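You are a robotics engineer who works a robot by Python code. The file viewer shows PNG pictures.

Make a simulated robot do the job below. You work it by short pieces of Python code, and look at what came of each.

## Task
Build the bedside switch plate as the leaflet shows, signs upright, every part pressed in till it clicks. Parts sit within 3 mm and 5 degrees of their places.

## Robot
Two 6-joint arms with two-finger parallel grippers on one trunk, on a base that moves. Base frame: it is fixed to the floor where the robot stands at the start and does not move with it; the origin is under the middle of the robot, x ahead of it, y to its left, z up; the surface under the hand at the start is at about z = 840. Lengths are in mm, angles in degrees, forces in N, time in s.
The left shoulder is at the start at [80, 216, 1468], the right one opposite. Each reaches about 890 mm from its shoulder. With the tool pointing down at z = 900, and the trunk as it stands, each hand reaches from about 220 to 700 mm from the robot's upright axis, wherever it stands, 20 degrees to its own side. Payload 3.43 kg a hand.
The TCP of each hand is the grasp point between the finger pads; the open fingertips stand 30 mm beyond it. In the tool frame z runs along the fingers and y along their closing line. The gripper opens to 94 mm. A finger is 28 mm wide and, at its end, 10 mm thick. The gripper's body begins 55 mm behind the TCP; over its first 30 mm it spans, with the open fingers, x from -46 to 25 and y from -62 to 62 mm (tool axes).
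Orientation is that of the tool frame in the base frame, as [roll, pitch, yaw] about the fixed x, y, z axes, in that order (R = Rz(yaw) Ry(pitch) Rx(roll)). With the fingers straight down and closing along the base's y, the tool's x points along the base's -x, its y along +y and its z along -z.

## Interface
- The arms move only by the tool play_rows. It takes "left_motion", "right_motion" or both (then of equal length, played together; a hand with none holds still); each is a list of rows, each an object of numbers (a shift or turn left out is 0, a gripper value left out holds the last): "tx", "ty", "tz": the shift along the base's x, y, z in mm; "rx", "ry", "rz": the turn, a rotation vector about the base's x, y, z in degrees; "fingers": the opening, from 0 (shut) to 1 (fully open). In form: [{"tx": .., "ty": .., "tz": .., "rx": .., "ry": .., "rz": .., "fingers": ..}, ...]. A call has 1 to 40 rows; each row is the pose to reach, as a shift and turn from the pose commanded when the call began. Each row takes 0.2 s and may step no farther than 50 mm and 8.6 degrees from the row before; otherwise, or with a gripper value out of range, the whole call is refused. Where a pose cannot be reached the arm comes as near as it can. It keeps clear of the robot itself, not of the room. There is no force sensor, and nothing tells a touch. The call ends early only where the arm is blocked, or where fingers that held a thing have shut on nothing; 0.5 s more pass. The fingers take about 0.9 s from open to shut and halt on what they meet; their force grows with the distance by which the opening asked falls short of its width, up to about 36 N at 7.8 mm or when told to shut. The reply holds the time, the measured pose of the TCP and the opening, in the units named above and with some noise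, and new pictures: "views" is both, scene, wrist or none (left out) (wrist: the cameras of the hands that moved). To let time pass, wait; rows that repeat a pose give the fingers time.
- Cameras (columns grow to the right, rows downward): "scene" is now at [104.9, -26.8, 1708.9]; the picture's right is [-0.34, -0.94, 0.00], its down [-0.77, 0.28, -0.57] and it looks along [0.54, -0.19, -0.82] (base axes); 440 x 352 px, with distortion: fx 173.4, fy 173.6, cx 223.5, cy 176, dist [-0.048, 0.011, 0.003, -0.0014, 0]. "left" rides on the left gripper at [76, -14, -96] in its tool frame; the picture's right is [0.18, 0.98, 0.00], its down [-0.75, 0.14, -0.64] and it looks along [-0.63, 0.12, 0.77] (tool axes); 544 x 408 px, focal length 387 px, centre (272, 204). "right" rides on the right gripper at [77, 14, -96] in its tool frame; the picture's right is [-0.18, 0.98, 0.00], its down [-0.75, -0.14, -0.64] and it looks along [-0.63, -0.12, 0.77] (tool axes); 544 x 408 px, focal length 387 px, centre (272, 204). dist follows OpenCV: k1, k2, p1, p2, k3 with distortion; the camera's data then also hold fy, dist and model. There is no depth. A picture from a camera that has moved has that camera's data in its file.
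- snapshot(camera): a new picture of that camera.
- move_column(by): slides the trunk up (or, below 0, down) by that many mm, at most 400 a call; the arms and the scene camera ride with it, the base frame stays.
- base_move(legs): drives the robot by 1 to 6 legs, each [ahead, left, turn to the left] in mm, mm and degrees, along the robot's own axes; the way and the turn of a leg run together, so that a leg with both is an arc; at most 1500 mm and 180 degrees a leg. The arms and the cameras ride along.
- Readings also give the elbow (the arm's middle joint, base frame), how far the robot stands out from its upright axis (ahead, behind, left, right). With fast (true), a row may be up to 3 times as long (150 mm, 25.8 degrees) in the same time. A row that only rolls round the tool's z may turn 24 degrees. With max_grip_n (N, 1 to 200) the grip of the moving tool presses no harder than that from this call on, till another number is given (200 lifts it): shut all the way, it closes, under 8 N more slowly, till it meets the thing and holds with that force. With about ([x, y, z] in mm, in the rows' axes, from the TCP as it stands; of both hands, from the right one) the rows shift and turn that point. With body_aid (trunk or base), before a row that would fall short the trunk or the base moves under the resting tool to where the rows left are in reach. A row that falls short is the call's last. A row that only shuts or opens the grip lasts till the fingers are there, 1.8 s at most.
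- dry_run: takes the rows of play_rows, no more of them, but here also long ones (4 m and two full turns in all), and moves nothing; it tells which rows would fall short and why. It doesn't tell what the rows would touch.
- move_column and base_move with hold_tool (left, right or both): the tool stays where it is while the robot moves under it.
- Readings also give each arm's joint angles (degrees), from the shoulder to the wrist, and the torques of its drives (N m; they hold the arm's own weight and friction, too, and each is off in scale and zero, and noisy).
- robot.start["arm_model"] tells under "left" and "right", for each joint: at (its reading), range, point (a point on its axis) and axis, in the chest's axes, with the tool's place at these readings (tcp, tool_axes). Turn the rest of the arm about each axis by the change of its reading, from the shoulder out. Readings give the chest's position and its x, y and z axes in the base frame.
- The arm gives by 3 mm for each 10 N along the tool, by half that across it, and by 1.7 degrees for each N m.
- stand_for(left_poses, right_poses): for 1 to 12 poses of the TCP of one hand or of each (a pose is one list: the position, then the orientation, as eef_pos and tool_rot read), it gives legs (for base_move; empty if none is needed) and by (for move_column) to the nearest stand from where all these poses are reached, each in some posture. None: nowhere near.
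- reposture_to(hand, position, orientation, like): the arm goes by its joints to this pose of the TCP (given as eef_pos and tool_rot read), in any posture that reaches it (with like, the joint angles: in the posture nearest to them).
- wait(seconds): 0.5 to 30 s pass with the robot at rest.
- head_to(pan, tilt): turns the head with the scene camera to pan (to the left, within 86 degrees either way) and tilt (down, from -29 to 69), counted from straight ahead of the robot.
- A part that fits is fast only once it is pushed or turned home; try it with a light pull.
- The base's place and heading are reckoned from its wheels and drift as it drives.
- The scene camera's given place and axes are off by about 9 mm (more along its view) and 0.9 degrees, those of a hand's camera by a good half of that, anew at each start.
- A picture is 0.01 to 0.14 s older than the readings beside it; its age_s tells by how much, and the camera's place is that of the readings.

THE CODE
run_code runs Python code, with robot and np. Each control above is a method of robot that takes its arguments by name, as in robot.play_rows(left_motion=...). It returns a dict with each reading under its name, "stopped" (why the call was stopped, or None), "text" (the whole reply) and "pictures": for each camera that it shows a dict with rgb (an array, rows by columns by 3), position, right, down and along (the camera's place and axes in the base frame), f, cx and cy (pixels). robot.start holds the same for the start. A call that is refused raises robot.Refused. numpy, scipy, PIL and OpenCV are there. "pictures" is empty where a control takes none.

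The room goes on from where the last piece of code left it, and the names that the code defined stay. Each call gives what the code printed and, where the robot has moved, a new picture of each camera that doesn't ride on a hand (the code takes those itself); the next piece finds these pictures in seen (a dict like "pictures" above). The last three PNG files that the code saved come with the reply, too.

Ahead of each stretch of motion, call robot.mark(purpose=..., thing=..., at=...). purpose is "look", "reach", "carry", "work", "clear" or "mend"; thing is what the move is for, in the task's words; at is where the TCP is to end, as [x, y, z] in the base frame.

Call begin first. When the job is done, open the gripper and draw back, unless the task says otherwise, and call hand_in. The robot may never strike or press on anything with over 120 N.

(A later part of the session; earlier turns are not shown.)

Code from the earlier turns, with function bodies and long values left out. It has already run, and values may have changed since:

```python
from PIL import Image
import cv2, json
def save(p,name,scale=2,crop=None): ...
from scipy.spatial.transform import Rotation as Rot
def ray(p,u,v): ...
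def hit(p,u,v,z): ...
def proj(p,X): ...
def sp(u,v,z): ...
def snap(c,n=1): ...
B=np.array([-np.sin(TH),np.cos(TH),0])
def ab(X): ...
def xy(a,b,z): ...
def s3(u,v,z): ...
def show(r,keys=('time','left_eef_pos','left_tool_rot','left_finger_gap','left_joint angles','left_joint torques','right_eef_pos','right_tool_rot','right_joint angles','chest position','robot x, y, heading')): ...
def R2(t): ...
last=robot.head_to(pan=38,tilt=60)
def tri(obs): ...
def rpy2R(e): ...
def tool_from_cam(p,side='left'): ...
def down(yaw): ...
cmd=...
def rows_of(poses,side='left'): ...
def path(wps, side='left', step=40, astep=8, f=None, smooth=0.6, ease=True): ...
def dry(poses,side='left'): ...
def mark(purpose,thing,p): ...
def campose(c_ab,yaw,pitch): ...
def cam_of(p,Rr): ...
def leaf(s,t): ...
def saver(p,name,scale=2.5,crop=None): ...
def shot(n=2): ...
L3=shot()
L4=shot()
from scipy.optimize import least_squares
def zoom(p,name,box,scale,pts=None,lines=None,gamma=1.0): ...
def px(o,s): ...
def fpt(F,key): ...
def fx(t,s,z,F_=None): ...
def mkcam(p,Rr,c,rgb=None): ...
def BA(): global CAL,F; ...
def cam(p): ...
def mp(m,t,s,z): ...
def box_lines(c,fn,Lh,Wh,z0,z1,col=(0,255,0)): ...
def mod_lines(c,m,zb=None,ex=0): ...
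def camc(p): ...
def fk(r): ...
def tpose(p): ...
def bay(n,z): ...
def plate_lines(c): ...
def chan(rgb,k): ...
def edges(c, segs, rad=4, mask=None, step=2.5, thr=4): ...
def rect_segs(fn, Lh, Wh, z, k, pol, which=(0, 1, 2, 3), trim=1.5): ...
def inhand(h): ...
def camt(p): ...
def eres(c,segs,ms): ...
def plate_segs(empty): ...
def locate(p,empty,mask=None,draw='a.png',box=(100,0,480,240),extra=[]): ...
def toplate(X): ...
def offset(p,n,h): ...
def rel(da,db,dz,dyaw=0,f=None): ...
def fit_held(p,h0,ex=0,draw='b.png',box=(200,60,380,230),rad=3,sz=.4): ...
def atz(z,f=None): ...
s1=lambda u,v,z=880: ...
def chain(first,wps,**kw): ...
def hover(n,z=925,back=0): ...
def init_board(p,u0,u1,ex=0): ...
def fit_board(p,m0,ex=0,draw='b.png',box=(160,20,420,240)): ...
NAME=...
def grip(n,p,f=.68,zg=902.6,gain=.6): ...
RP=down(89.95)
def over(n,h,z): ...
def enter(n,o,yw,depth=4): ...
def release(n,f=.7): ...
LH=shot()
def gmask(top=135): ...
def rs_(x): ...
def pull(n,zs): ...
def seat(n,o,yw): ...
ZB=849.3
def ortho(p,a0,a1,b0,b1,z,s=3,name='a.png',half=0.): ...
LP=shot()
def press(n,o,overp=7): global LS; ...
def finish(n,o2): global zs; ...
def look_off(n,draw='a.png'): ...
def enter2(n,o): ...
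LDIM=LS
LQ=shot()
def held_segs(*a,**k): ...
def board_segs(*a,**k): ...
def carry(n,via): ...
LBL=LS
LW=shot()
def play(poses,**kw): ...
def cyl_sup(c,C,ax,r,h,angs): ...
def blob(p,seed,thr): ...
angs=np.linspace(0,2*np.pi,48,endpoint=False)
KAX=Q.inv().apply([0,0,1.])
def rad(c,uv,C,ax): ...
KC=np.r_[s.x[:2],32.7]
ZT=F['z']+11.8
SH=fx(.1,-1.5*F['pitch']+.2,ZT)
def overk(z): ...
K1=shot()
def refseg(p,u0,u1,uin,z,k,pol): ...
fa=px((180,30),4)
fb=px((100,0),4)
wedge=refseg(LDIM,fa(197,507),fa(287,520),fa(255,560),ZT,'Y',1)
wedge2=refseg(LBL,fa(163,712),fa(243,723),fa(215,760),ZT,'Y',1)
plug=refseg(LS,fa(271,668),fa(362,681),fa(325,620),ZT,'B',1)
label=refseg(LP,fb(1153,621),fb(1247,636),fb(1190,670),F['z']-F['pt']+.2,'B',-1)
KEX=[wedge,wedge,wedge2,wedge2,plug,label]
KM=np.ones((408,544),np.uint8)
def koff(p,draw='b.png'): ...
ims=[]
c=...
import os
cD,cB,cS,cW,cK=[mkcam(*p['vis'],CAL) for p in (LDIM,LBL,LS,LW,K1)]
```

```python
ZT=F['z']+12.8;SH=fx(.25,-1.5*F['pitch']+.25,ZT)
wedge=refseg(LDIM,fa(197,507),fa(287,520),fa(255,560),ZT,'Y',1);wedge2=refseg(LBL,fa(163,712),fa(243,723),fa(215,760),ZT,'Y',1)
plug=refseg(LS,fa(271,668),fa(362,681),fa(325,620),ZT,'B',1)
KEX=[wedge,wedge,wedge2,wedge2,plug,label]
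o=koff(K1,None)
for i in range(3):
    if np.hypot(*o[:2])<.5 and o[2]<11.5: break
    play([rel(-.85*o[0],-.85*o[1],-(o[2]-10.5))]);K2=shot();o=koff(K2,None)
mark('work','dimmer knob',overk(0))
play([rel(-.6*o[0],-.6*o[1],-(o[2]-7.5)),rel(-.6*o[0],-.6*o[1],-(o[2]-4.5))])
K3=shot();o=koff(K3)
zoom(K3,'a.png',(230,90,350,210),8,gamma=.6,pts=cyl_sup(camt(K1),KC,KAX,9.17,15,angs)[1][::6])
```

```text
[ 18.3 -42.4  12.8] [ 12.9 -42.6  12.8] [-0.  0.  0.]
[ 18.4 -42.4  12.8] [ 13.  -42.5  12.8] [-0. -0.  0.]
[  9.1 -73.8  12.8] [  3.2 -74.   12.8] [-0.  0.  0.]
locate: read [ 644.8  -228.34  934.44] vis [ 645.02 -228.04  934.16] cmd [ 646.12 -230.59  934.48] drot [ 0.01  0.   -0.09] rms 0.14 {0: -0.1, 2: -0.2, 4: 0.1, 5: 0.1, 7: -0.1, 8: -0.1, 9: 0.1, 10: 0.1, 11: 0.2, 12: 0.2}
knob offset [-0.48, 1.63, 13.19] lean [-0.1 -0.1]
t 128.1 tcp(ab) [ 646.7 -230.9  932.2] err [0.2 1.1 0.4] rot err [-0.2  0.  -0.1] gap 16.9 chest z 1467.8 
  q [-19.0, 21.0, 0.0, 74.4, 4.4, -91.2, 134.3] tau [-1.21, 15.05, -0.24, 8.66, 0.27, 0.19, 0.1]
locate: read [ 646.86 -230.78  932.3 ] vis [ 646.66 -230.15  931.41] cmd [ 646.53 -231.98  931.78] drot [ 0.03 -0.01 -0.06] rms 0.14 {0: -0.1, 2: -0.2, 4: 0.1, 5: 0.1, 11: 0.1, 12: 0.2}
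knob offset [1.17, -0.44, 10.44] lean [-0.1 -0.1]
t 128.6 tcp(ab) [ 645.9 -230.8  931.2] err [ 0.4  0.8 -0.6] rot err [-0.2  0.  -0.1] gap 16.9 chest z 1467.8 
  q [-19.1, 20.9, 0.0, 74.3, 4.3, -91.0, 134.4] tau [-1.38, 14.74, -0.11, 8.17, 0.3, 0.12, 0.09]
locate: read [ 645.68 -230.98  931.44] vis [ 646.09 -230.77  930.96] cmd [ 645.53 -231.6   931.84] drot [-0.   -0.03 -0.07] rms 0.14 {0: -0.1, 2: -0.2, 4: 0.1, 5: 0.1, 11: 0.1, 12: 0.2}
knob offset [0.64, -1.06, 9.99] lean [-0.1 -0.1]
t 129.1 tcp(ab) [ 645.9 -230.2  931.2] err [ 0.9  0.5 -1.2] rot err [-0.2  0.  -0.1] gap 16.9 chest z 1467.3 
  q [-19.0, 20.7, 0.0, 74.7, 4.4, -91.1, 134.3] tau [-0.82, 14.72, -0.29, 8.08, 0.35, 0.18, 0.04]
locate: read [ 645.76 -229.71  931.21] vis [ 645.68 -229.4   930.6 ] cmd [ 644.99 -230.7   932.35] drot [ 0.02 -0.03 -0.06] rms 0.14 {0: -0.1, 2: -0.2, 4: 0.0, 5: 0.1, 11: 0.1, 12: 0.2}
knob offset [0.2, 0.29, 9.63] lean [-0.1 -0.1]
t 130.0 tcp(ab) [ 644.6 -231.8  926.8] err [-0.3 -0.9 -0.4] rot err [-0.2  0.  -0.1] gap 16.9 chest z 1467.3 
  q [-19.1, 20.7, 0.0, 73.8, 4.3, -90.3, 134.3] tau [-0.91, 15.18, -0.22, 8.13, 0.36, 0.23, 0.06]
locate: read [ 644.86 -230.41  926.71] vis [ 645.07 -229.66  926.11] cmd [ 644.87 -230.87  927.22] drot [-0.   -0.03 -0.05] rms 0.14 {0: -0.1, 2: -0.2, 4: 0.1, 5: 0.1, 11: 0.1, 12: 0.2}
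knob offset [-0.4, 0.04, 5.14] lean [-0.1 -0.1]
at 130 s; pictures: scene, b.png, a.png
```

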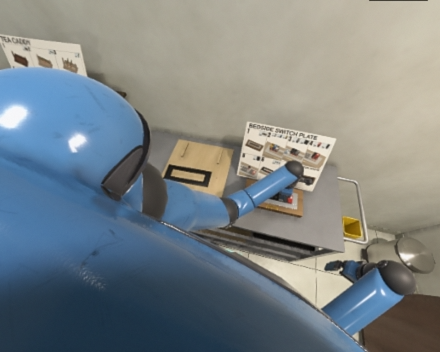

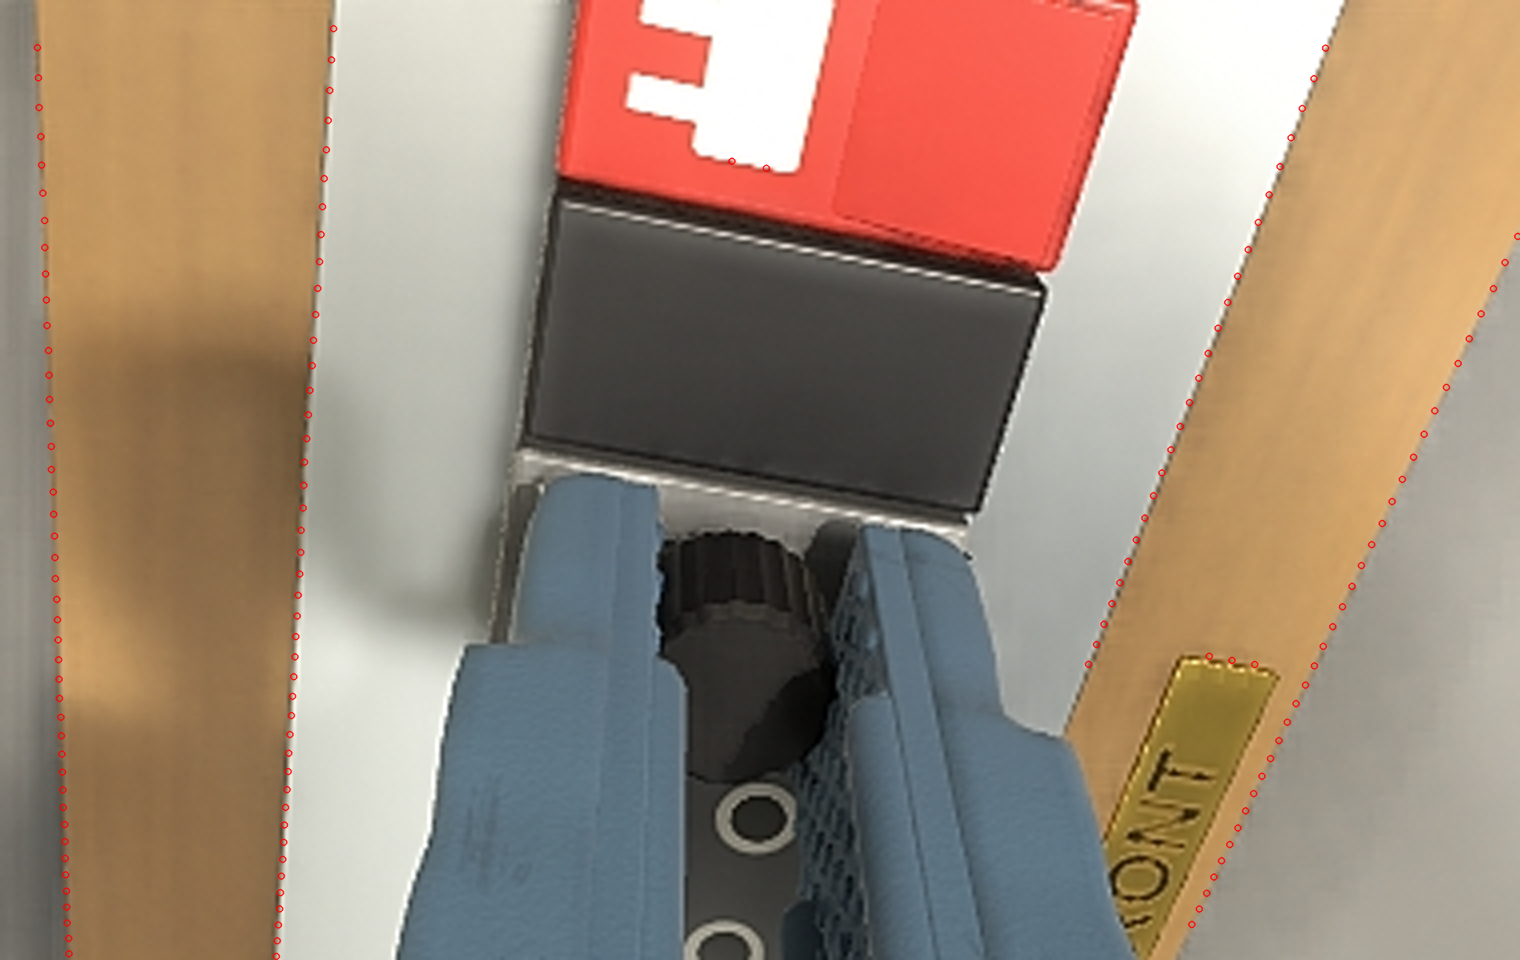

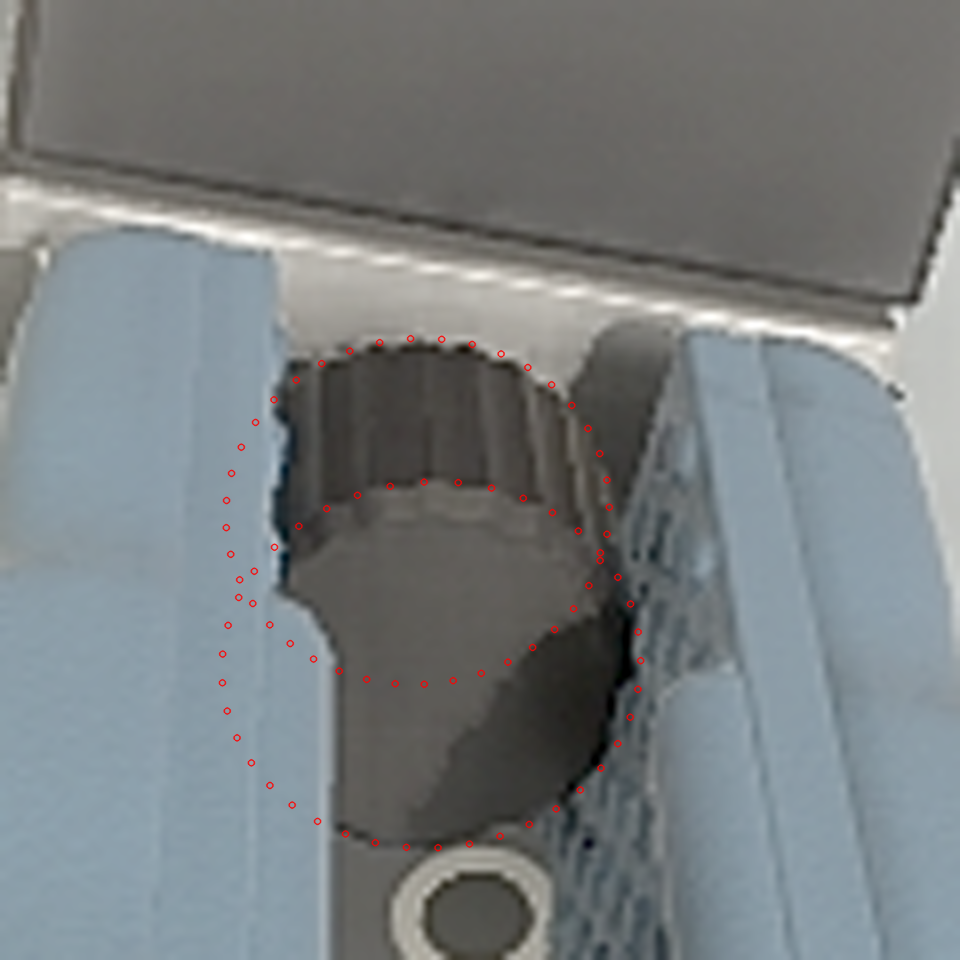

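```python
play([rel(.2,0,-(o[2]-1.5)),rel(.2,-.1,-(o[2]+2)),rel(.2,-.25,-(o[2]+5.8))])
K4=shot();o4=koff(K4,None)
zoom(K4,'a.png',(230,90,350,210),7,gamma=.6,pts=cyl_sup(camt(K1),KC,KAX,9.17,15,angs)[1][::6])
if o4[2]<1.3:
    zs=K4['vis'][0][2]+.6
    play([atz(zs-1),atz(zs+2.5)])
    K5=shot();o5=koff(K5,None)
    zoom(K5,'b.png',(230,90,350,210),7,gamma=.6,pts=cyl_sup(camt(K1),KC,KAX,9.17,15,angs)[1][::6])
```

```text
t 130.8 tcp(ab) [ 646.3 -230.7  923.1] err [1.2 0.4 6.8] rot err [-0.  -0.2 -0.1] gap 16.9 chest z 1468.1 
  q [-19.1, 21.2, 0.0, 72.2, 4.3, -89.1, 134.3] tau [-1.54, 10.61, -0.21, 4.45, 0.43, 0.97, 0.07]
locate: read [ 646.07 -230.53  922.96] vis [ 645.09 -230.02  922.1 ] cmd [ 645.07 -231.12  916.29] drot [-0.02  0.   -0.07] rms 0.16 {0: -0.1, 2: -0.2, 4: 0.0, 5: 0.1, 11: 0.1, 12: 0.2}
knob offset [-0.29, -0.32, 1.13] lean [-0.3 -0.1]
t 131.5 tcp(ab) [ 646.5 -230.9  923.2] err [ 1.4  0.2 -2. ] rot err [ 0.1 -0.  -0. ] gap 16.9 chest z 1467.8 
  q [-19.2, 20.8, 0.0, 73.0, 4.2, -89.7, 134.4] tau [-1.44, 17.5, -0.21, 9.84, 0.45, 0.58, 0.1]
locate: read [ 645.43 -230.3   923.21] vis [ 645.19 -230.16  922.17] cmd [ 645.07 -231.12  925.2 ] drot [ 0.01 -0.01 -0.1 ] rms 0.14 {0: -0.1, 2: -0.2, 4: 0.0, 5: 0.1, 11: 0.1, 12: 0.2}
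knob offset [-0.29, -0.35, 1.19] lean [-0.1 -0.3]
at 132 s; pictures: scene, a.png, b.png
```

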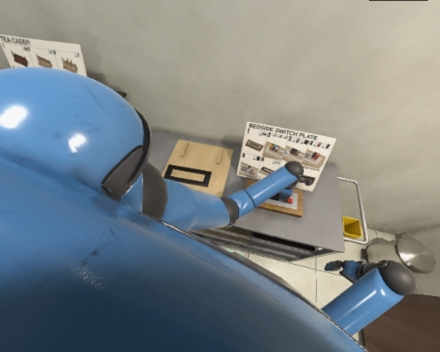

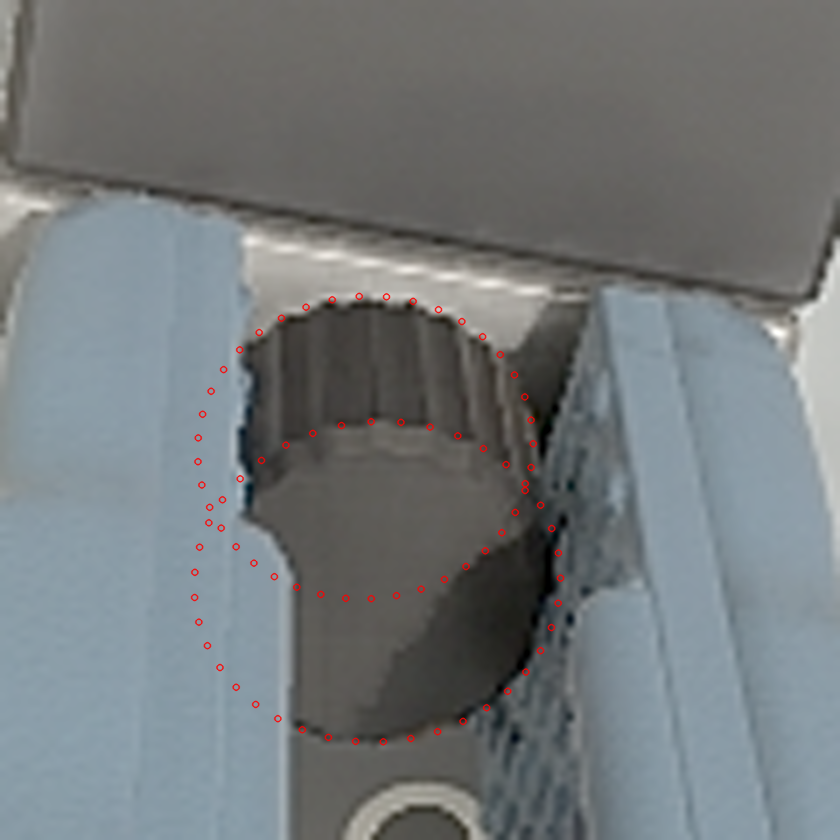

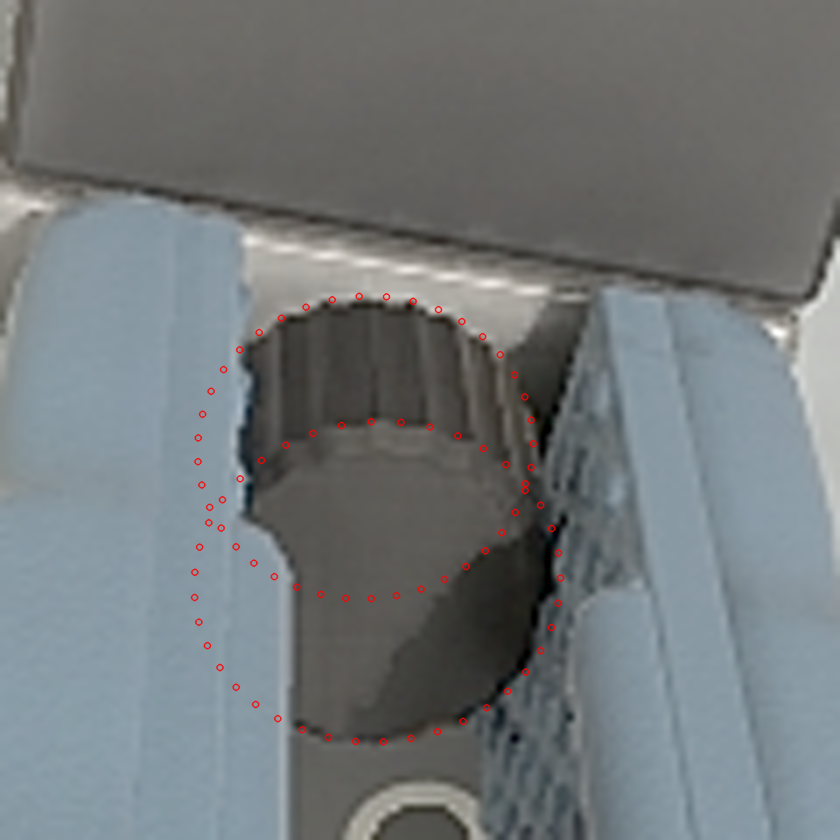

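```python
zs=922.8;release('knob',.42)
cQ=cam(LQ);cH=cam(LH);c4=cam(L4)
zoom(LQ,'a.png',(160,180,330,320),8,gamma=.55)
zoom(L4,'b.png',(0,0,140,150),7,gamma=.6)
zoom(L3,'c.png',(340,190,420,300),10)
for h in (6,8,10):
    z=ZB+.5+h
    print(h,'LQ outer',[ab(hit(cQ,u/2.5,v/2.5,z))[:2] for u,v in [(779,503),(774,763),(0,526)]],'win',[ab(hit(cQ,u/2.5,v/2.5,z))[:2] for u,v in [(638,589),(650,711),(0,607)]])
    print('   L4',[ab(hit(c4,u/2.8,v/2.8,z))[:2] for u,v in [(325,380),(168,214)]])
print('bottom',[ab(hit(cQ,u/2.5,v/2.5,ZB+.5))[:2] for u,v in [(779,482),(0,508),(648,689)]],ab(hit(c4,165/2.8,198/2.8,ZB+.5)))
```

```text
t 132.6 tcp(ab) [ 645.8 -232.2  923. ] err [ 0.7 -1.1 -0.1] rot err [ 0.1 -0.  -0. ] gap 38.9 chest z 1468.1 
  q [-19.2, 21.0, 0.0, 72.5, 4.3, -89.4, 134.4] tau [-0.84, 14.81, -0.23, 8.61, 0.32, 0.12, 0.07]
6 LQ outer [array([617.3, 399. ]), array([713.4, 402.8]), array([622.6, 222.9])] win [array([643.7, 366.7]), array([689.8, 368.2]), array([648.6, 210.8])]
   L4 [array([723.6, 149.7]), array([696.2, 181.3])]
8 LQ outer [array([615.6, 398.7]), array([710.6, 402.5]), array([620.8, 224.8])] win [array([641.7, 366.9]), array([687.2, 368.3]), array([646.6, 212.9])]
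   L4 [array([724.3, 151. ]), array([697.1, 182.3])]
10 LQ outer [array([614. , 398.5]), array([707.8, 402.3]), array([619.1, 226.7])] win [array([639.7, 367. ]), array([684.7, 368.5]), array([644.5, 214.9])]
   L4 [array([725. , 152.3]), array([698.1, 183.4])]
bottom [array([616.1, 399.4]), array([622.2, 219.8]), array([687.8, 367.5])] [693.2 181.6 849.8]
at 133 s; pictures: scene, a.png, b.png, c.png
```

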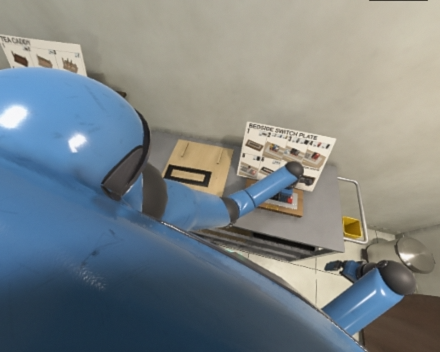

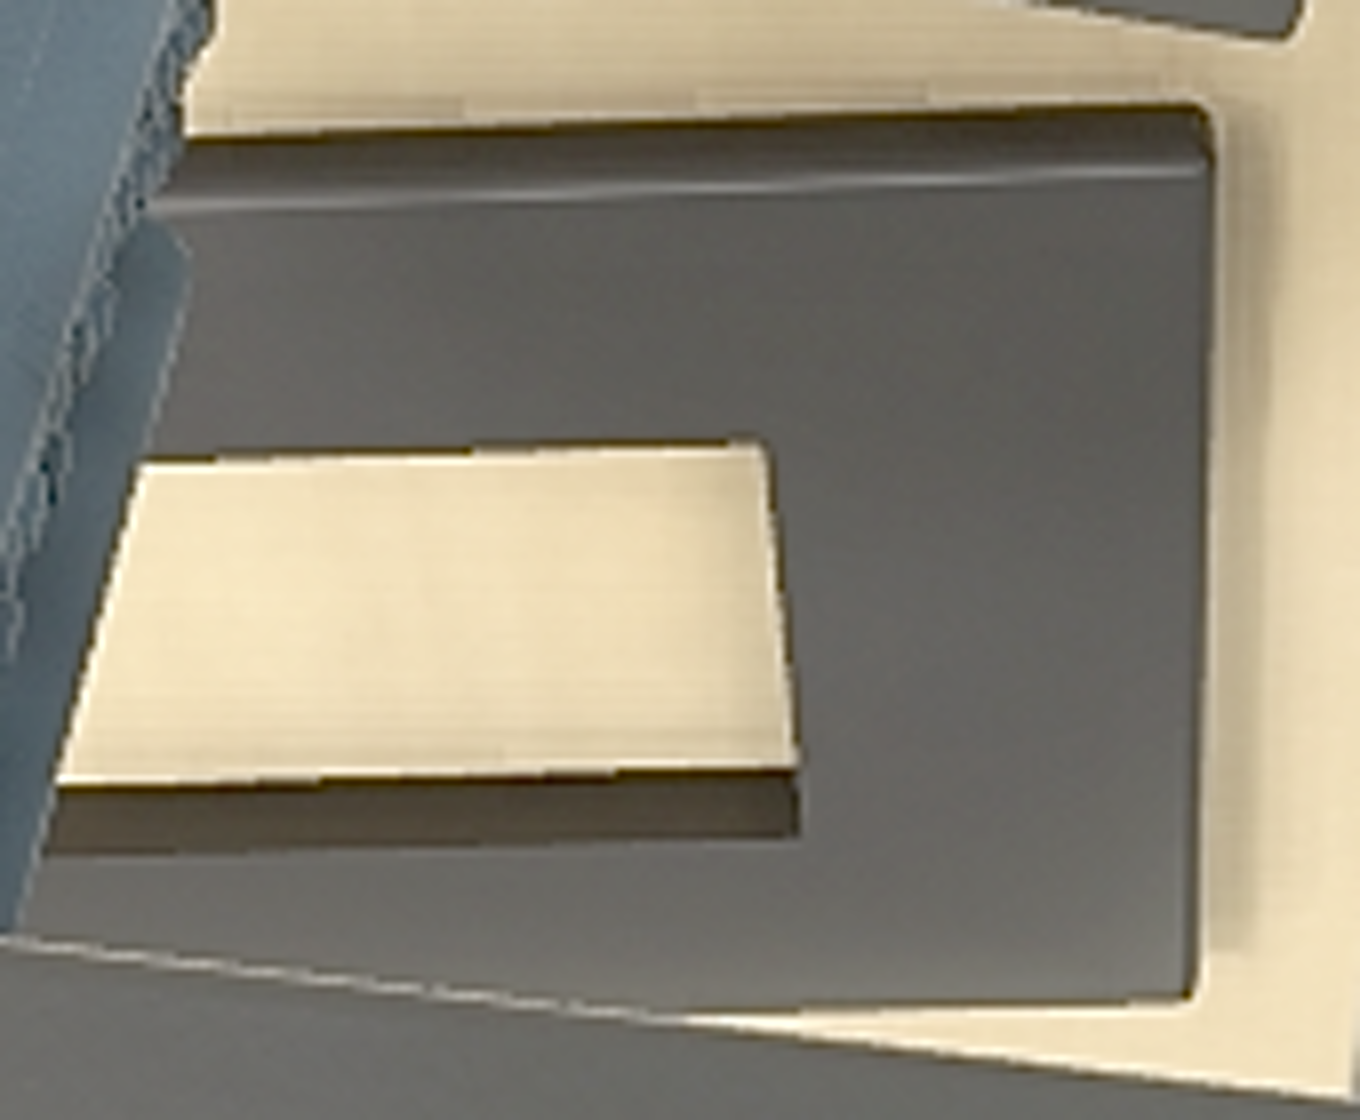

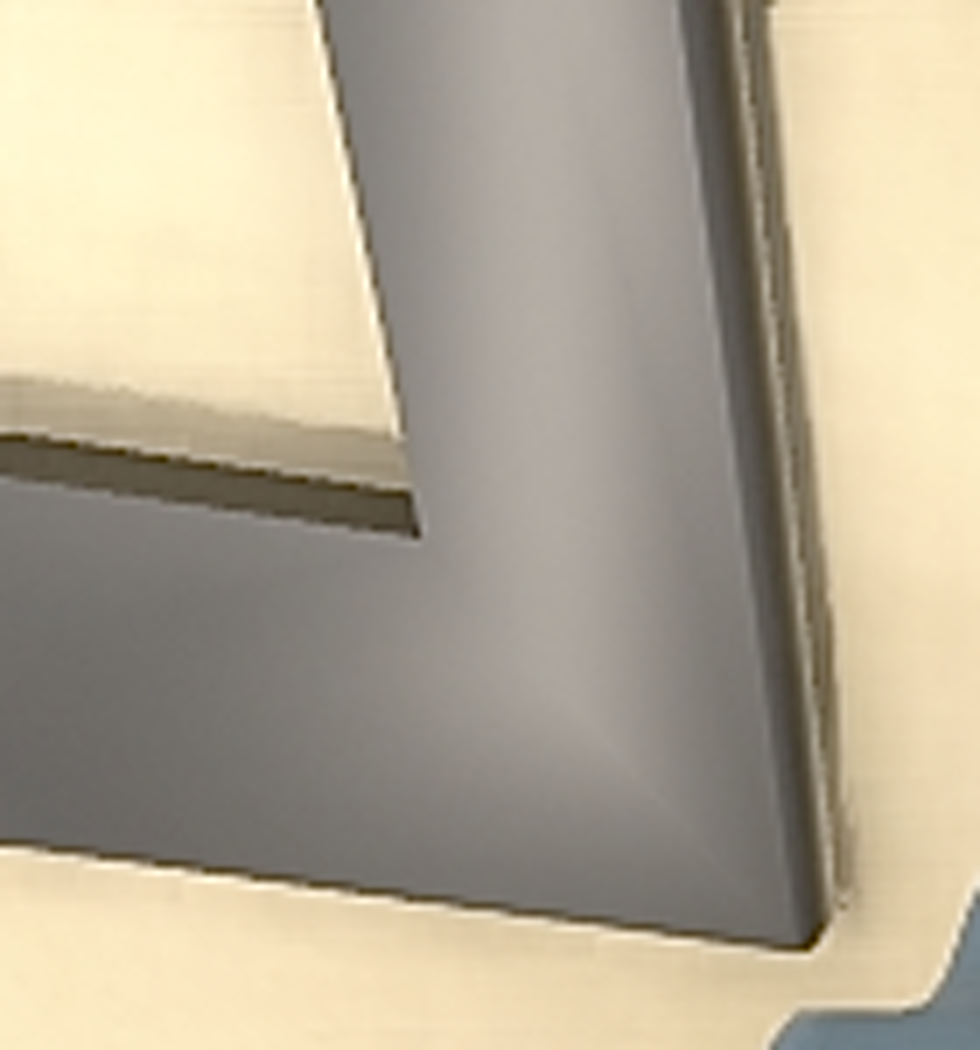

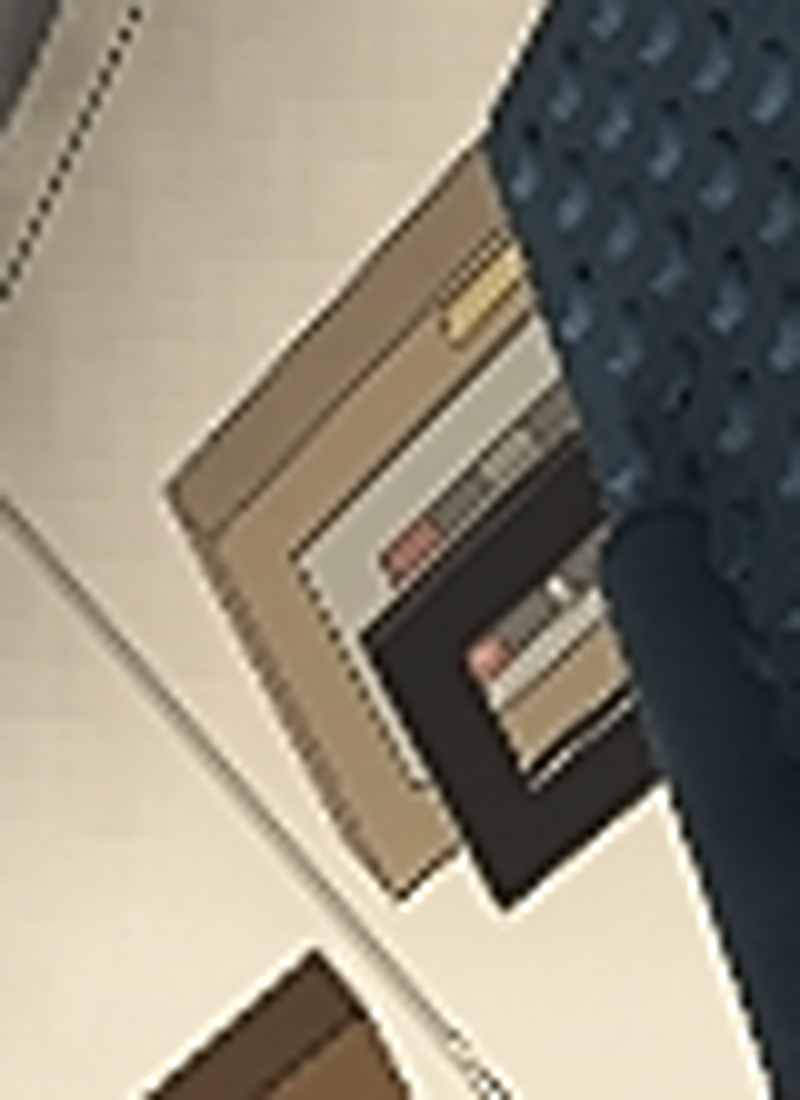

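```python
FR=[668.5,274.5,2.2];FD=dict(wW=22.85,wL=93.2,oW=48.6,oL=125.2,th=7.7);ZF=849.7
NAME['frame']='cover frame'
gp=lambda z:mp(FR,(FD['wW']+FD['oW'])/2,6,z)
mark('reach','cover frame',gp(882.3))
Rf=down(90+FR[2]+.3)
ps=chain([atz(938,.46),atz(958,.46)],[(xy(650,-200,968),RP*Rot.from_euler('y',5,degrees=True)),(gp(945)+xy(-3,-25,0),Rf),(gp(903),Rf)],f=.46,step=46)
t=robot.dry_run(left_motion=rows_of(ps+[(gp(880),Rf,None)]))['text'];print(t);assert 'every row' in t
play(ps)
G1=shot()
def frame_lines(c,fn): return [l for l in box_lines(c,fn,FD['wW'],FD['wL'],0,FD['th'])+box_lines(c,fn,FD['oW'],FD['oL'],0,FD['th']) if np.abs(np.r_[l[0],l[1]]).max()<3000]
zoom(G1,'a.png',(0,0,544,330),2.8,gamma=.7)
zoom(G1,'b.png',(0,0,544,330),2,gamma=.7,lines=frame_lines(cam(G1),lambda t,s,z:mp(FR,t,s,ZF+z)))
```

```text
every row is in reach
t 136.0 tcp(ab) [703.5 281.3 901.6] err [-0.4 -0.6 -1.4] rot err [-0.   0.2 -0.4] gap 43.1 chest z 1468.1 
  q [46.2, 12.3, 0.0, 81.7, 0.1, -94.2, 71.3] tau [-1.31, 12.65, -0.29, 8.25, 0.13, 0.1, 0.11]
at 136 s; pictures: scene, a.png, b.png
```

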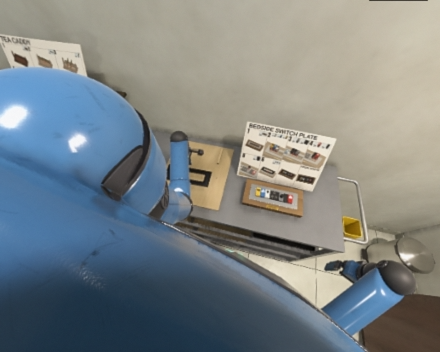

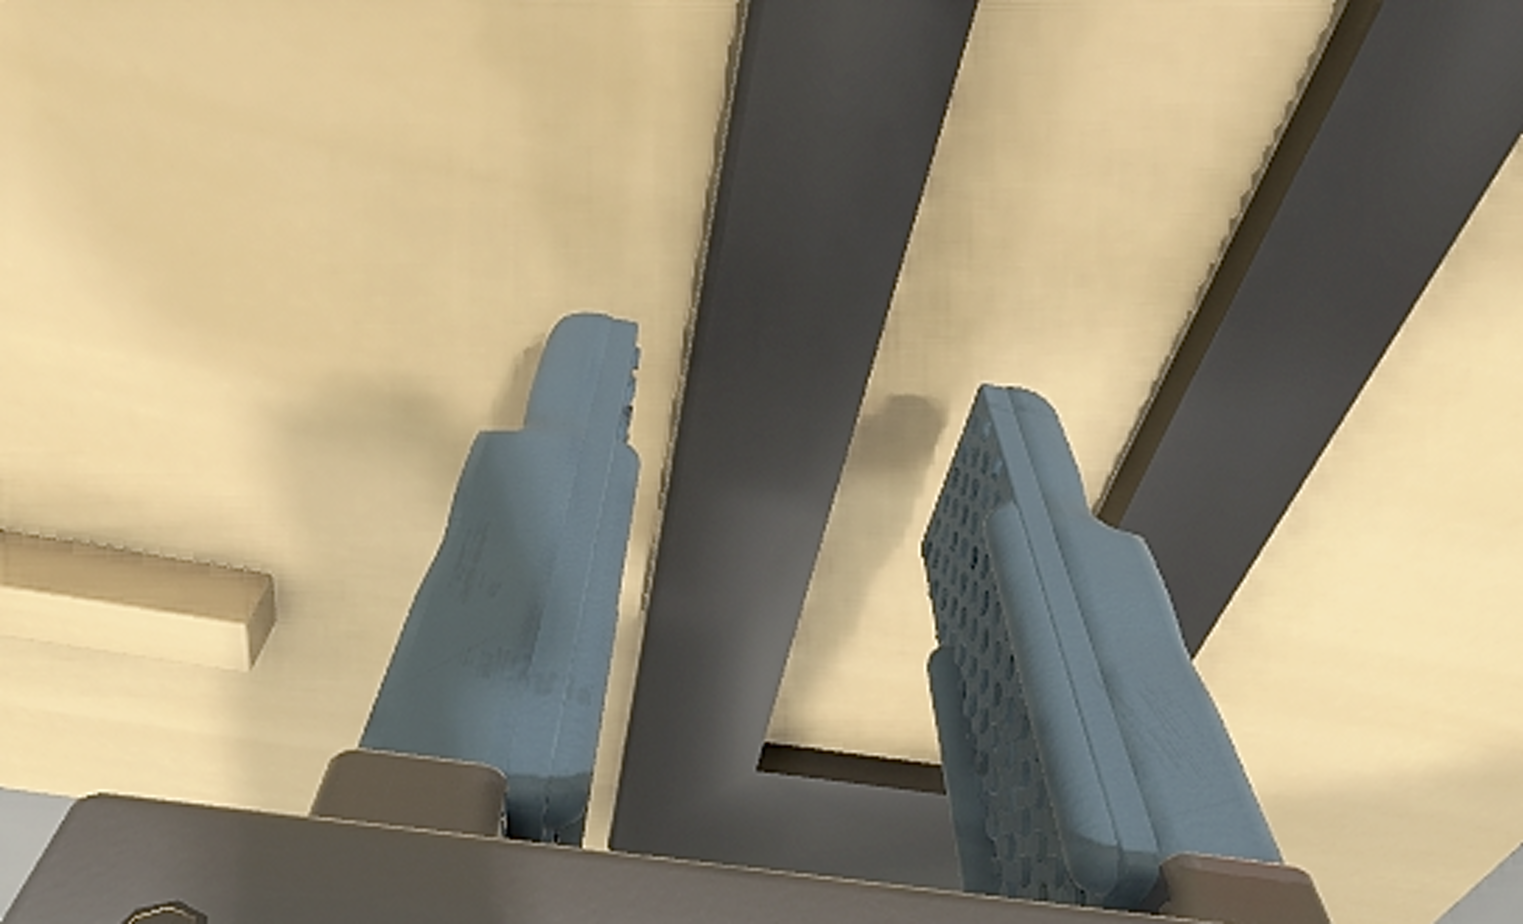

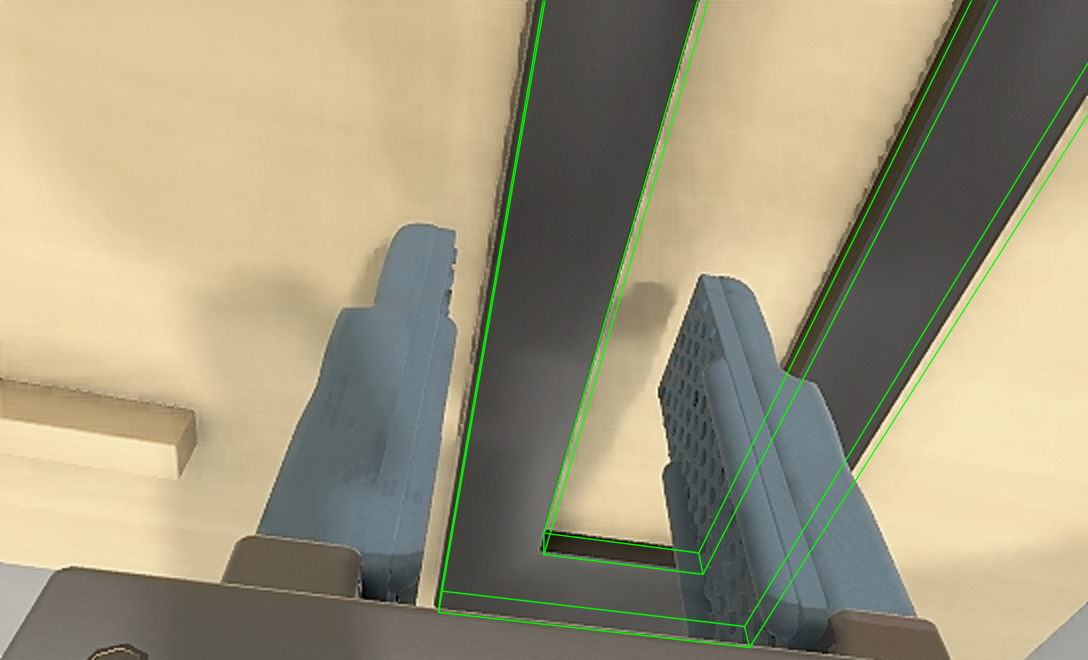

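```python
def fsegs(fn,d,view):
    wW,wL,oW,oL,th=d
    S_={'bo':(fn(oW,-oL+5,th-1),fn(oW,oL-5,th-1),fn(0,0,th),'Y',-1),'fo':(fn(-oW+.3,-oL+5,th-.5),fn(-oW+.3,oL-5,th-.5),fn(0,0,th),'Y',-1),
     'bi_top':(fn(wW,-wL+12,th),fn(wW,wL-15,th),fn(oW,0,th),'Y',-1),'fi_bot':(fn(-wW,-wL+3,0),fn(-wW,wL-3,0),fn(-oW,0,0),'Y',-1),'fi_top':(fn(-wW,-wL+3,th),fn(-wW,wL-3,th),fn(-oW,0,th),'B',1),
     'li_bot':(fn(wW-2,wL,0),fn(-wW+2,wL,0),fn(0,oL,0),'Y',-1),'li_top':(fn(wW-2,wL,th),fn(-wW+2,wL,th),fn(0,oL,th),'B',1),
     'ri_bot':(fn(wW-6,-wL,0),fn(-wW+2,-wL,0),fn(0,-oL,0),'Y',-1),'ri_top':(fn(wW-2,-wL,th),fn(-wW+2,-wL,th),fn(0,-oL,th),'B',1),
     'fi_topS':(fn(-wW,-wL+3,th),fn(-wW,wL-3,th),fn(-oW,0,th),'Y',-1),'bi_bot':(fn(wW,-wL+3,0),fn(wW,wL-3,0),fn(oW,0,0),'Y',-1),'bi_topB':(fn(wW,-wL+3,th),fn(wW,wL-3,th),fn(oW,0,th),'B',1),
     'fo_bot':(fn(-oW+.3,-oL+5,.4),fn(-oW+.3,oL-5,.4),fn(0,0,0),'Y',-1),'lo':(fn(oW-4,oL,th-1),fn(-oW+4,oL,th-1),fn(0,0,th),'Y',-1),'ro':(fn(oW-4,-oL+.3,th-.5),fn(-oW+4,-oL+.3,th-.5),fn(0,0,th),'Y',-1)}
    return [S_[k] for k in view]
def hand_mask(p,dil=7):
    r=cv2.GaussianBlur(p['rgb'],(5,5),0).astype(float);m=((r[...,2]-r[...,0])>.22*r[...,2]+2).astype(np.uint8)
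    n,lab,st,_=cv2.connectedComponentsWithStats(m);m=np.isin(lab,[i for i in range(1,n) if st[i,4]>2500]).astype(np.uint8)
    for x in range(544):
        ys=np.nonzero(m[:,x])[0]
        if len(ys) and ys.max()>250: m[ys.max():,max(0,x-18 if x<272 else x):(x+1 if x<272 else x+18)]=1
    cv2.fillPoly(m,[np.array([(0,281),(544,342),(544,408),(0,408)])],1)
    return 1-cv2.dilate(m,np.ones((2*dil+1,2*dil+1),np.uint8))
VG=['bo','fo','bi_top','fi_bot','fi_top','li_bot','li_top']
views=[(G1,VG),(LQ,['fo_bot','fi_topS','bi_bot','bi_topB','li_bot','lo']),(L4,['bi_top','ri_bot','ri_top','ro'])]
masks=[hand_mask(p) for p,_ in views];tps=[tpose(p) for p,_ in views]
x=np.r_[669.5,274.5,2.6,22.85,93.2,48.6,125.2,7.7,np.zeros(18)]
mk=lambda x,i:mkcam(tps[i][0]+x[8+6*i:11+6*i],Rot.from_rotvec(x[11+6*i:14+6*i],degrees=True)*tps[i][1],CAL,views[i][0]['rgb'])
sgs=lambda x,i:fsegs(lambda t,s,z:mp(x[:3],t,s,ZF+z),x[3:8],views[i][1])
for it in range(3):
    MS=[edges(mk(x,i),sgs(x,i),rad=4 if it==0 else 2.5,mask=masks[i]) for i in range(3)]
    s=least_squares(lambda x:np.concatenate([eres(mk(x,i),sgs(x,i),MS[i])/.7 for i in range(3)]+[(x[8:].reshape(3,6)/[.6,.6,.6,.15,.15,.15]).ravel()]),x,loss='soft_l1');x=s.x
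print(x[:8].round(2).tolist(),x[8:].reshape(3,6))
for i in range(3):
    e=eres(mk(x,i),sgs(x,i),MS[i]);ids=np.array([m[0] for m in MS[i]]);print({views[i][1][k]:(float(e[ids==k].mean().round(1)),float(e[ids==k].std().round(1))) for k in set(ids)})
XF=x
zoom(G1,'a.png',(0,0,544,330),2.5,gamma=.7,pts=[m[2] for m in MS[0]])
```

```text
[669.34, 273.26, 2.16, 22.97, 93.42, 48.77, 127.37, 7.59] [[-0.2  0.4  0.1 -0.   0.3  0. ]
 [ 0.3 -0.5 -0.  -0.1  0.   0. ]
 [-0.1  0.   1.8 -0.1  0.1 -0. ]]
{'bo': (0.1, 0.1), 'fo': (-0.1, 0.0), 'bi_top': (0.1, 0.1), 'fi_bot': (-0.1, 0.5), 'fi_top': (-0.0, 0.4), 'li_bot': (0.1, 0.1), 'li_top': (-0.1, 0.1)}
{'fo_bot': (-0.0, 0.1), 'fi_topS': (-0.1, 0.1), 'bi_bot': (0.1, 0.1), 'bi_topB': (-0.1, 0.1), 'li_bot': (0.2, 0.1), 'lo': (0.1, 0.1)}
{'bi_top': (-0.0, 0.0), 'ri_bot': (-0.0, 0.0), 'ri_top': (-0.2, 0.0), 'ro': (-0.1, 0.0)}
at 136 s; pictures: a.png
```

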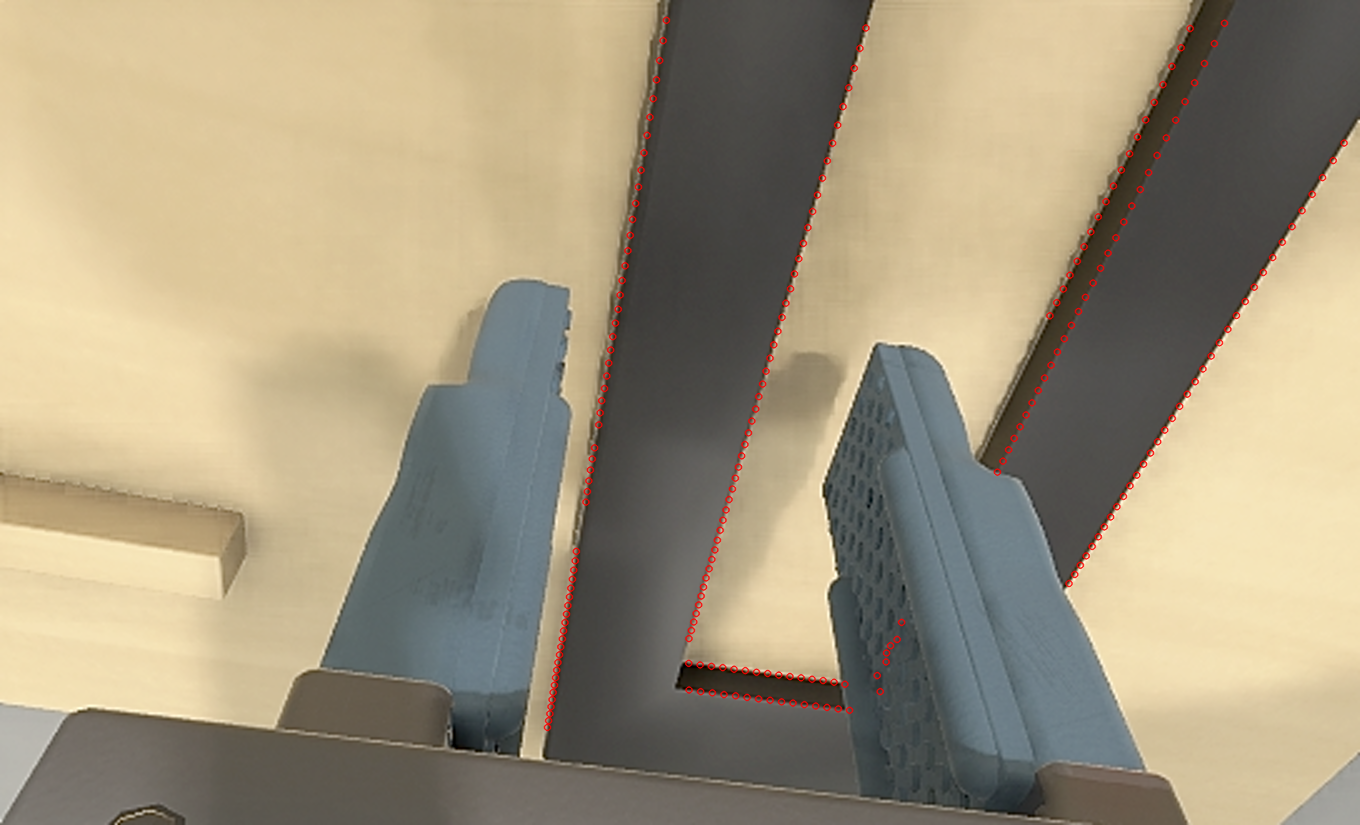

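```python
FDm=list(XF[3:8]);FD=dict(zip(['wW','wL','oW','oL','th'],FDm));FR=[669.5,273.0,2.2]
gp=lambda z:mp(FR,35.9,7,z)
def fit_frame(p,h0,mask,view=VG,sd=(1.5,1,1,.4,.4,.5),draw='b.png',rad=5):
    ct=camt(p);x=np.array(h0,float);sg=lambda x:fsegs(inhand(x),FDm,view)
    for it in range(3):
        ms=edges(ct,sg(x),rad=rad if it==0 else 2.2,mask=mask)
        s=least_squares(lambda x:np.r_[eres(ct,sg(x),ms)/.6,(x-h0)/sd],x,loss='soft_l1');x=s.x
    e=eres(ct,sg(x),ms);ids=np.array([m[0] for m in ms])
    print('frame in hand',x.round(2).tolist(),{view[k]:(float(e[ids==k].mean().round(1)),float(e[ids==k].std().round(1)),int((ids==k).sum())) for k in set(ids)})
    if draw: zoom(p,draw,(100,0,544,330),3,gamma=.7,pts=[m[2] for m in ms])
    return x
def h_expected(p):
    P,Q=tpose(p);Rr=Q.inv()*down(90+FR[2]);return np.r_[Q.inv().apply(mp(FR,0,0,ZF)-P),Rr.as_rotvec(degrees=True)]
pg=gp(882.9)+xy(.3,.3,0)
play([(pg+[0,0,9],Rf,.46),(pg+[0,0,2],Rf,.46),(pg,Rf,.46)])
G2=shot();print(h_expected(G2));h=fit_frame(G2,h_expected(G2),masks[0],draw=None)
bar=inhand(h)(35.9,7,0);print('bar in hand',bar)
assert abs(bar[2]-32.7)<2.5 and abs(bar[1])<3
dz=32.7-bar[2];pg=pg+[0,0,.8*dz]+Rf.apply([0,.8*bar[1],0])
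play(([(pg,Rf,.46)] if abs(dz)>.5 else [])+[(pg,Rf,0.)])
G3=shot();FM=hand_mask(G3,5);HF=fit_frame(G3,h_expected(G3),FM);print('bar in hand',inhand(HF)(35.9,7,0))
```

```text
t 136.9 tcp(ab) [707.  283.3 881. ] err [ 1.6  1.6 -1.9] rot err [ 0.1  0.1 -0.4] gap 43.1 chest z 1468.1 
  q [46.1, 12.9, 0.0, 77.2, 0.0, -90.2, 71.4] tau [-1.37, 12.9, -0.25, 8.41, 0.22, -0.07, 0.14]
[ 8.5 37.5 31.8  0.1  0.  -0. ]
frame in hand [8.22, 36.03, 31.72, 0.64, -0.03, 0.04] {'bo': (0.0, 0.1, 54), 'fo': (-0.0, 0.0, 28), 'bi_top': (0.0, 0.1, 50), 'fi_bot': (0.0, 0.4, 27), 'fi_top': (-0.1, 0.0, 30), 'li_bot': (-0.0, 0.2, 14)}
bar in hand [ 1.2  0.1 31.3]
t 138.1 tcp(ab) [706.  282.4 883.3] err [ 0.7  0.8 -0.7] rot err [-0.   0.1 -0. ] gap 25.2 chest z 1468.1 
  q [46.0, 12.8, 0.0, 77.6, 0.0, -90.5, 71.7] tau [-0.98, 12.42, -0.46, 7.41, 0.17, -0.14, 0.07]
frame in hand [7.95, 35.73, 33.41, 0.56, 0.05, 0.02] {'bo': (-0.1, 0.5, 18), 'fo': (0.0, 0.0, 38), 'bi_top': (0.1, 0.5, 50), 'fi_bot': (0.1, 0.0, 25), 'fi_top': (-0.0, 0.2, 39), 'li_bot': (0.1, 0.1, 8), 'li_top': (-0.1, 0.1, 8)}
bar in hand [ 1.  -0.2 33.1]
at 138 s; pictures: scene, b.png
```

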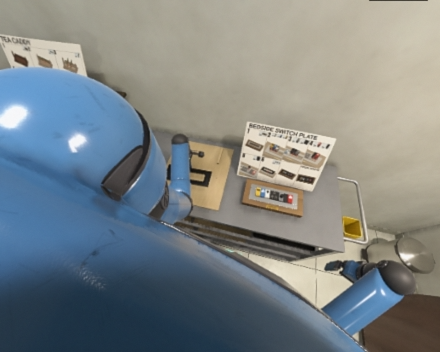

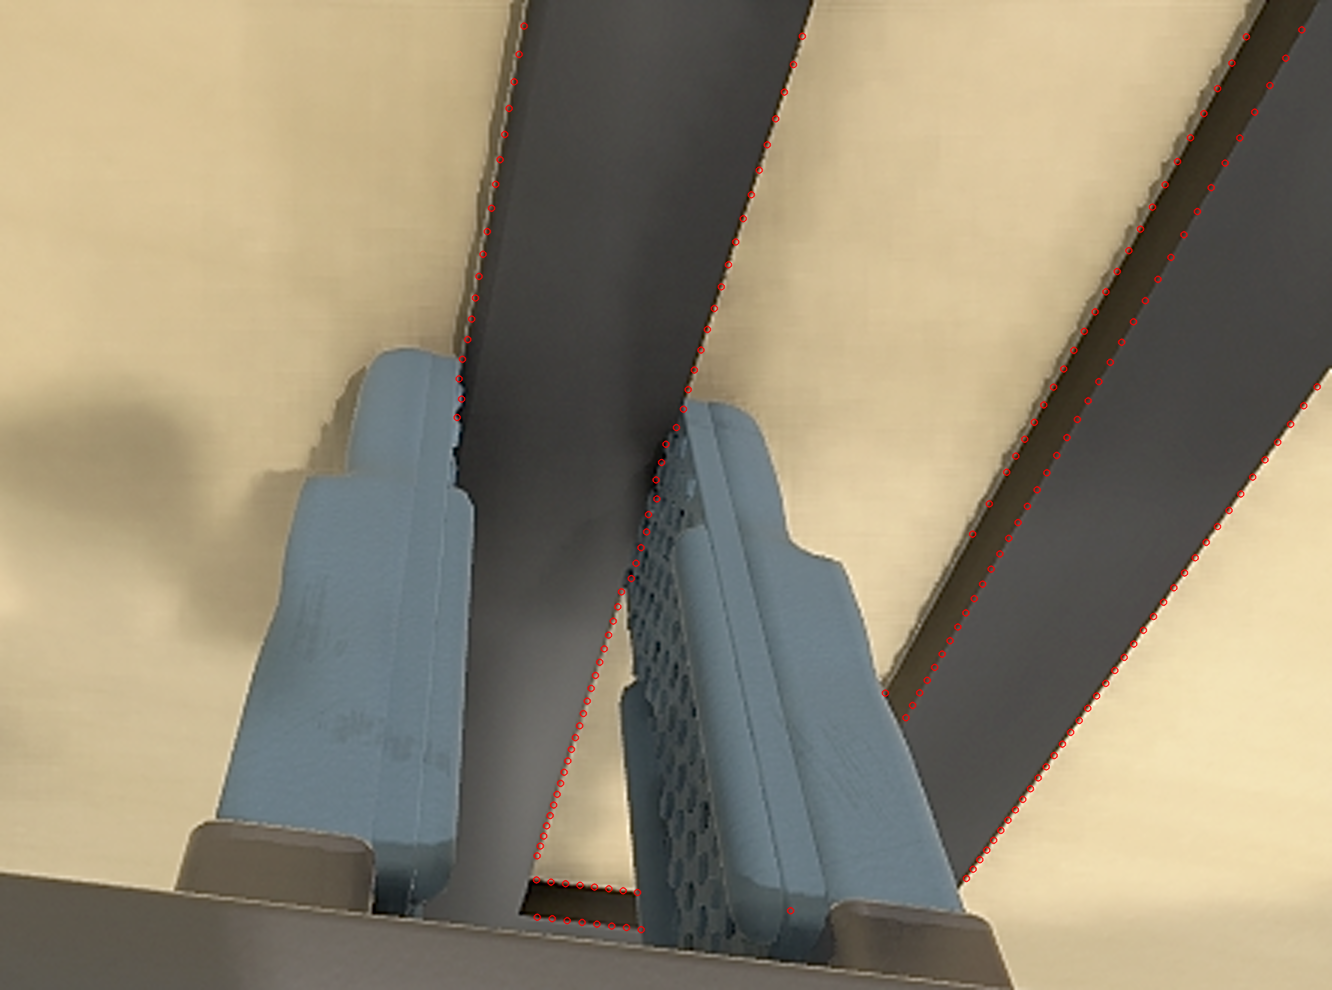

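```python
def fpose(h,t,s,z,tilt=0,yaw=0):
    # tool pose that puts the frame's bottom centre at plate (t,s,z); tilt>0: near bar lower
    Rw=Rot.from_rotvec(-tilt*B,degrees=True)*down(90+F['yaw']+yaw)*Rot.from_rotvec(h[3:],degrees=True).inv()
    return fx(t,s,F['z']+z)-Rw.apply(h[:3]),Rw
mark('carry','cover frame',fpose(HF,0,0,10)[0])
play([rel(0,0,4),rel(0,0,12)])
G4=shot();H4=fit_frame(G4,HF,FM,sd=(1,.5,1,1.5,1.5,.5),draw='a.png')
assert np.abs(H4[3:]-HF[3:]).max()<1.5 and last['left_finger_gap']>24
HF=H4;pe,Re=fpose(HF,0,0,45,tilt=4)
play(path([(cmd['left'][0]+[0,0,55],cmd['left'][1]),(pe+xy(0,60,8),Re),(pe,Re)],step=36,smooth=.5)+[(*fpose(HF,0,0,33,4),None),(*fpose(HF,-.3,-.5,23,4),None)])
G5=shot();zoom(G5,'b.png',(100,0,544,330),3.4,gamma=.7)
```

```text
t 138.9 tcp(ab) [705.2 281.7 895.6] err [-0.1  0.1 -0.4] rot err [ 0.  0. -0.] gap 25.2 chest z 1468.1 
  q [46.1, 12.4, 0.0, 80.3, 0.0, -92.7, 71.7] tau [-0.9, 13.35, -0.36, 8.05, 0.21, -0.07, 0.06]
frame in hand [7.46, 35.79, 33.48, 0.53, 0.17, -0.04] {'bo': (-0.1, 0.5, 18), 'fo': (-0.0, 0.0, 38), 'bi_top': (0.1, 0.7, 50), 'fi_bot': (1.5, 0.0, 1), 'fi_top': (-0.0, 0.2, 39), 'li_bot': (-0.0, 0.0, 1), 'li_top': (-0.0, 0.3, 9)}
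t 142.9 tcp(ab) [ 680.1 -191.6  933.4] err [ 1.2  0.1 -0.8] rot err [ 0.1 -0.  -0.1] gap 25.2 chest z 1468.1 
  q [-15.9, 21.7, 0.0, 73.8, -2.5, -93.0, 130.3] tau [-1.4, 15.59, -0.26, 8.36, 0.12, 0.14, 0.11]
at 143 s; pictures: scene, a.png, b.png
```

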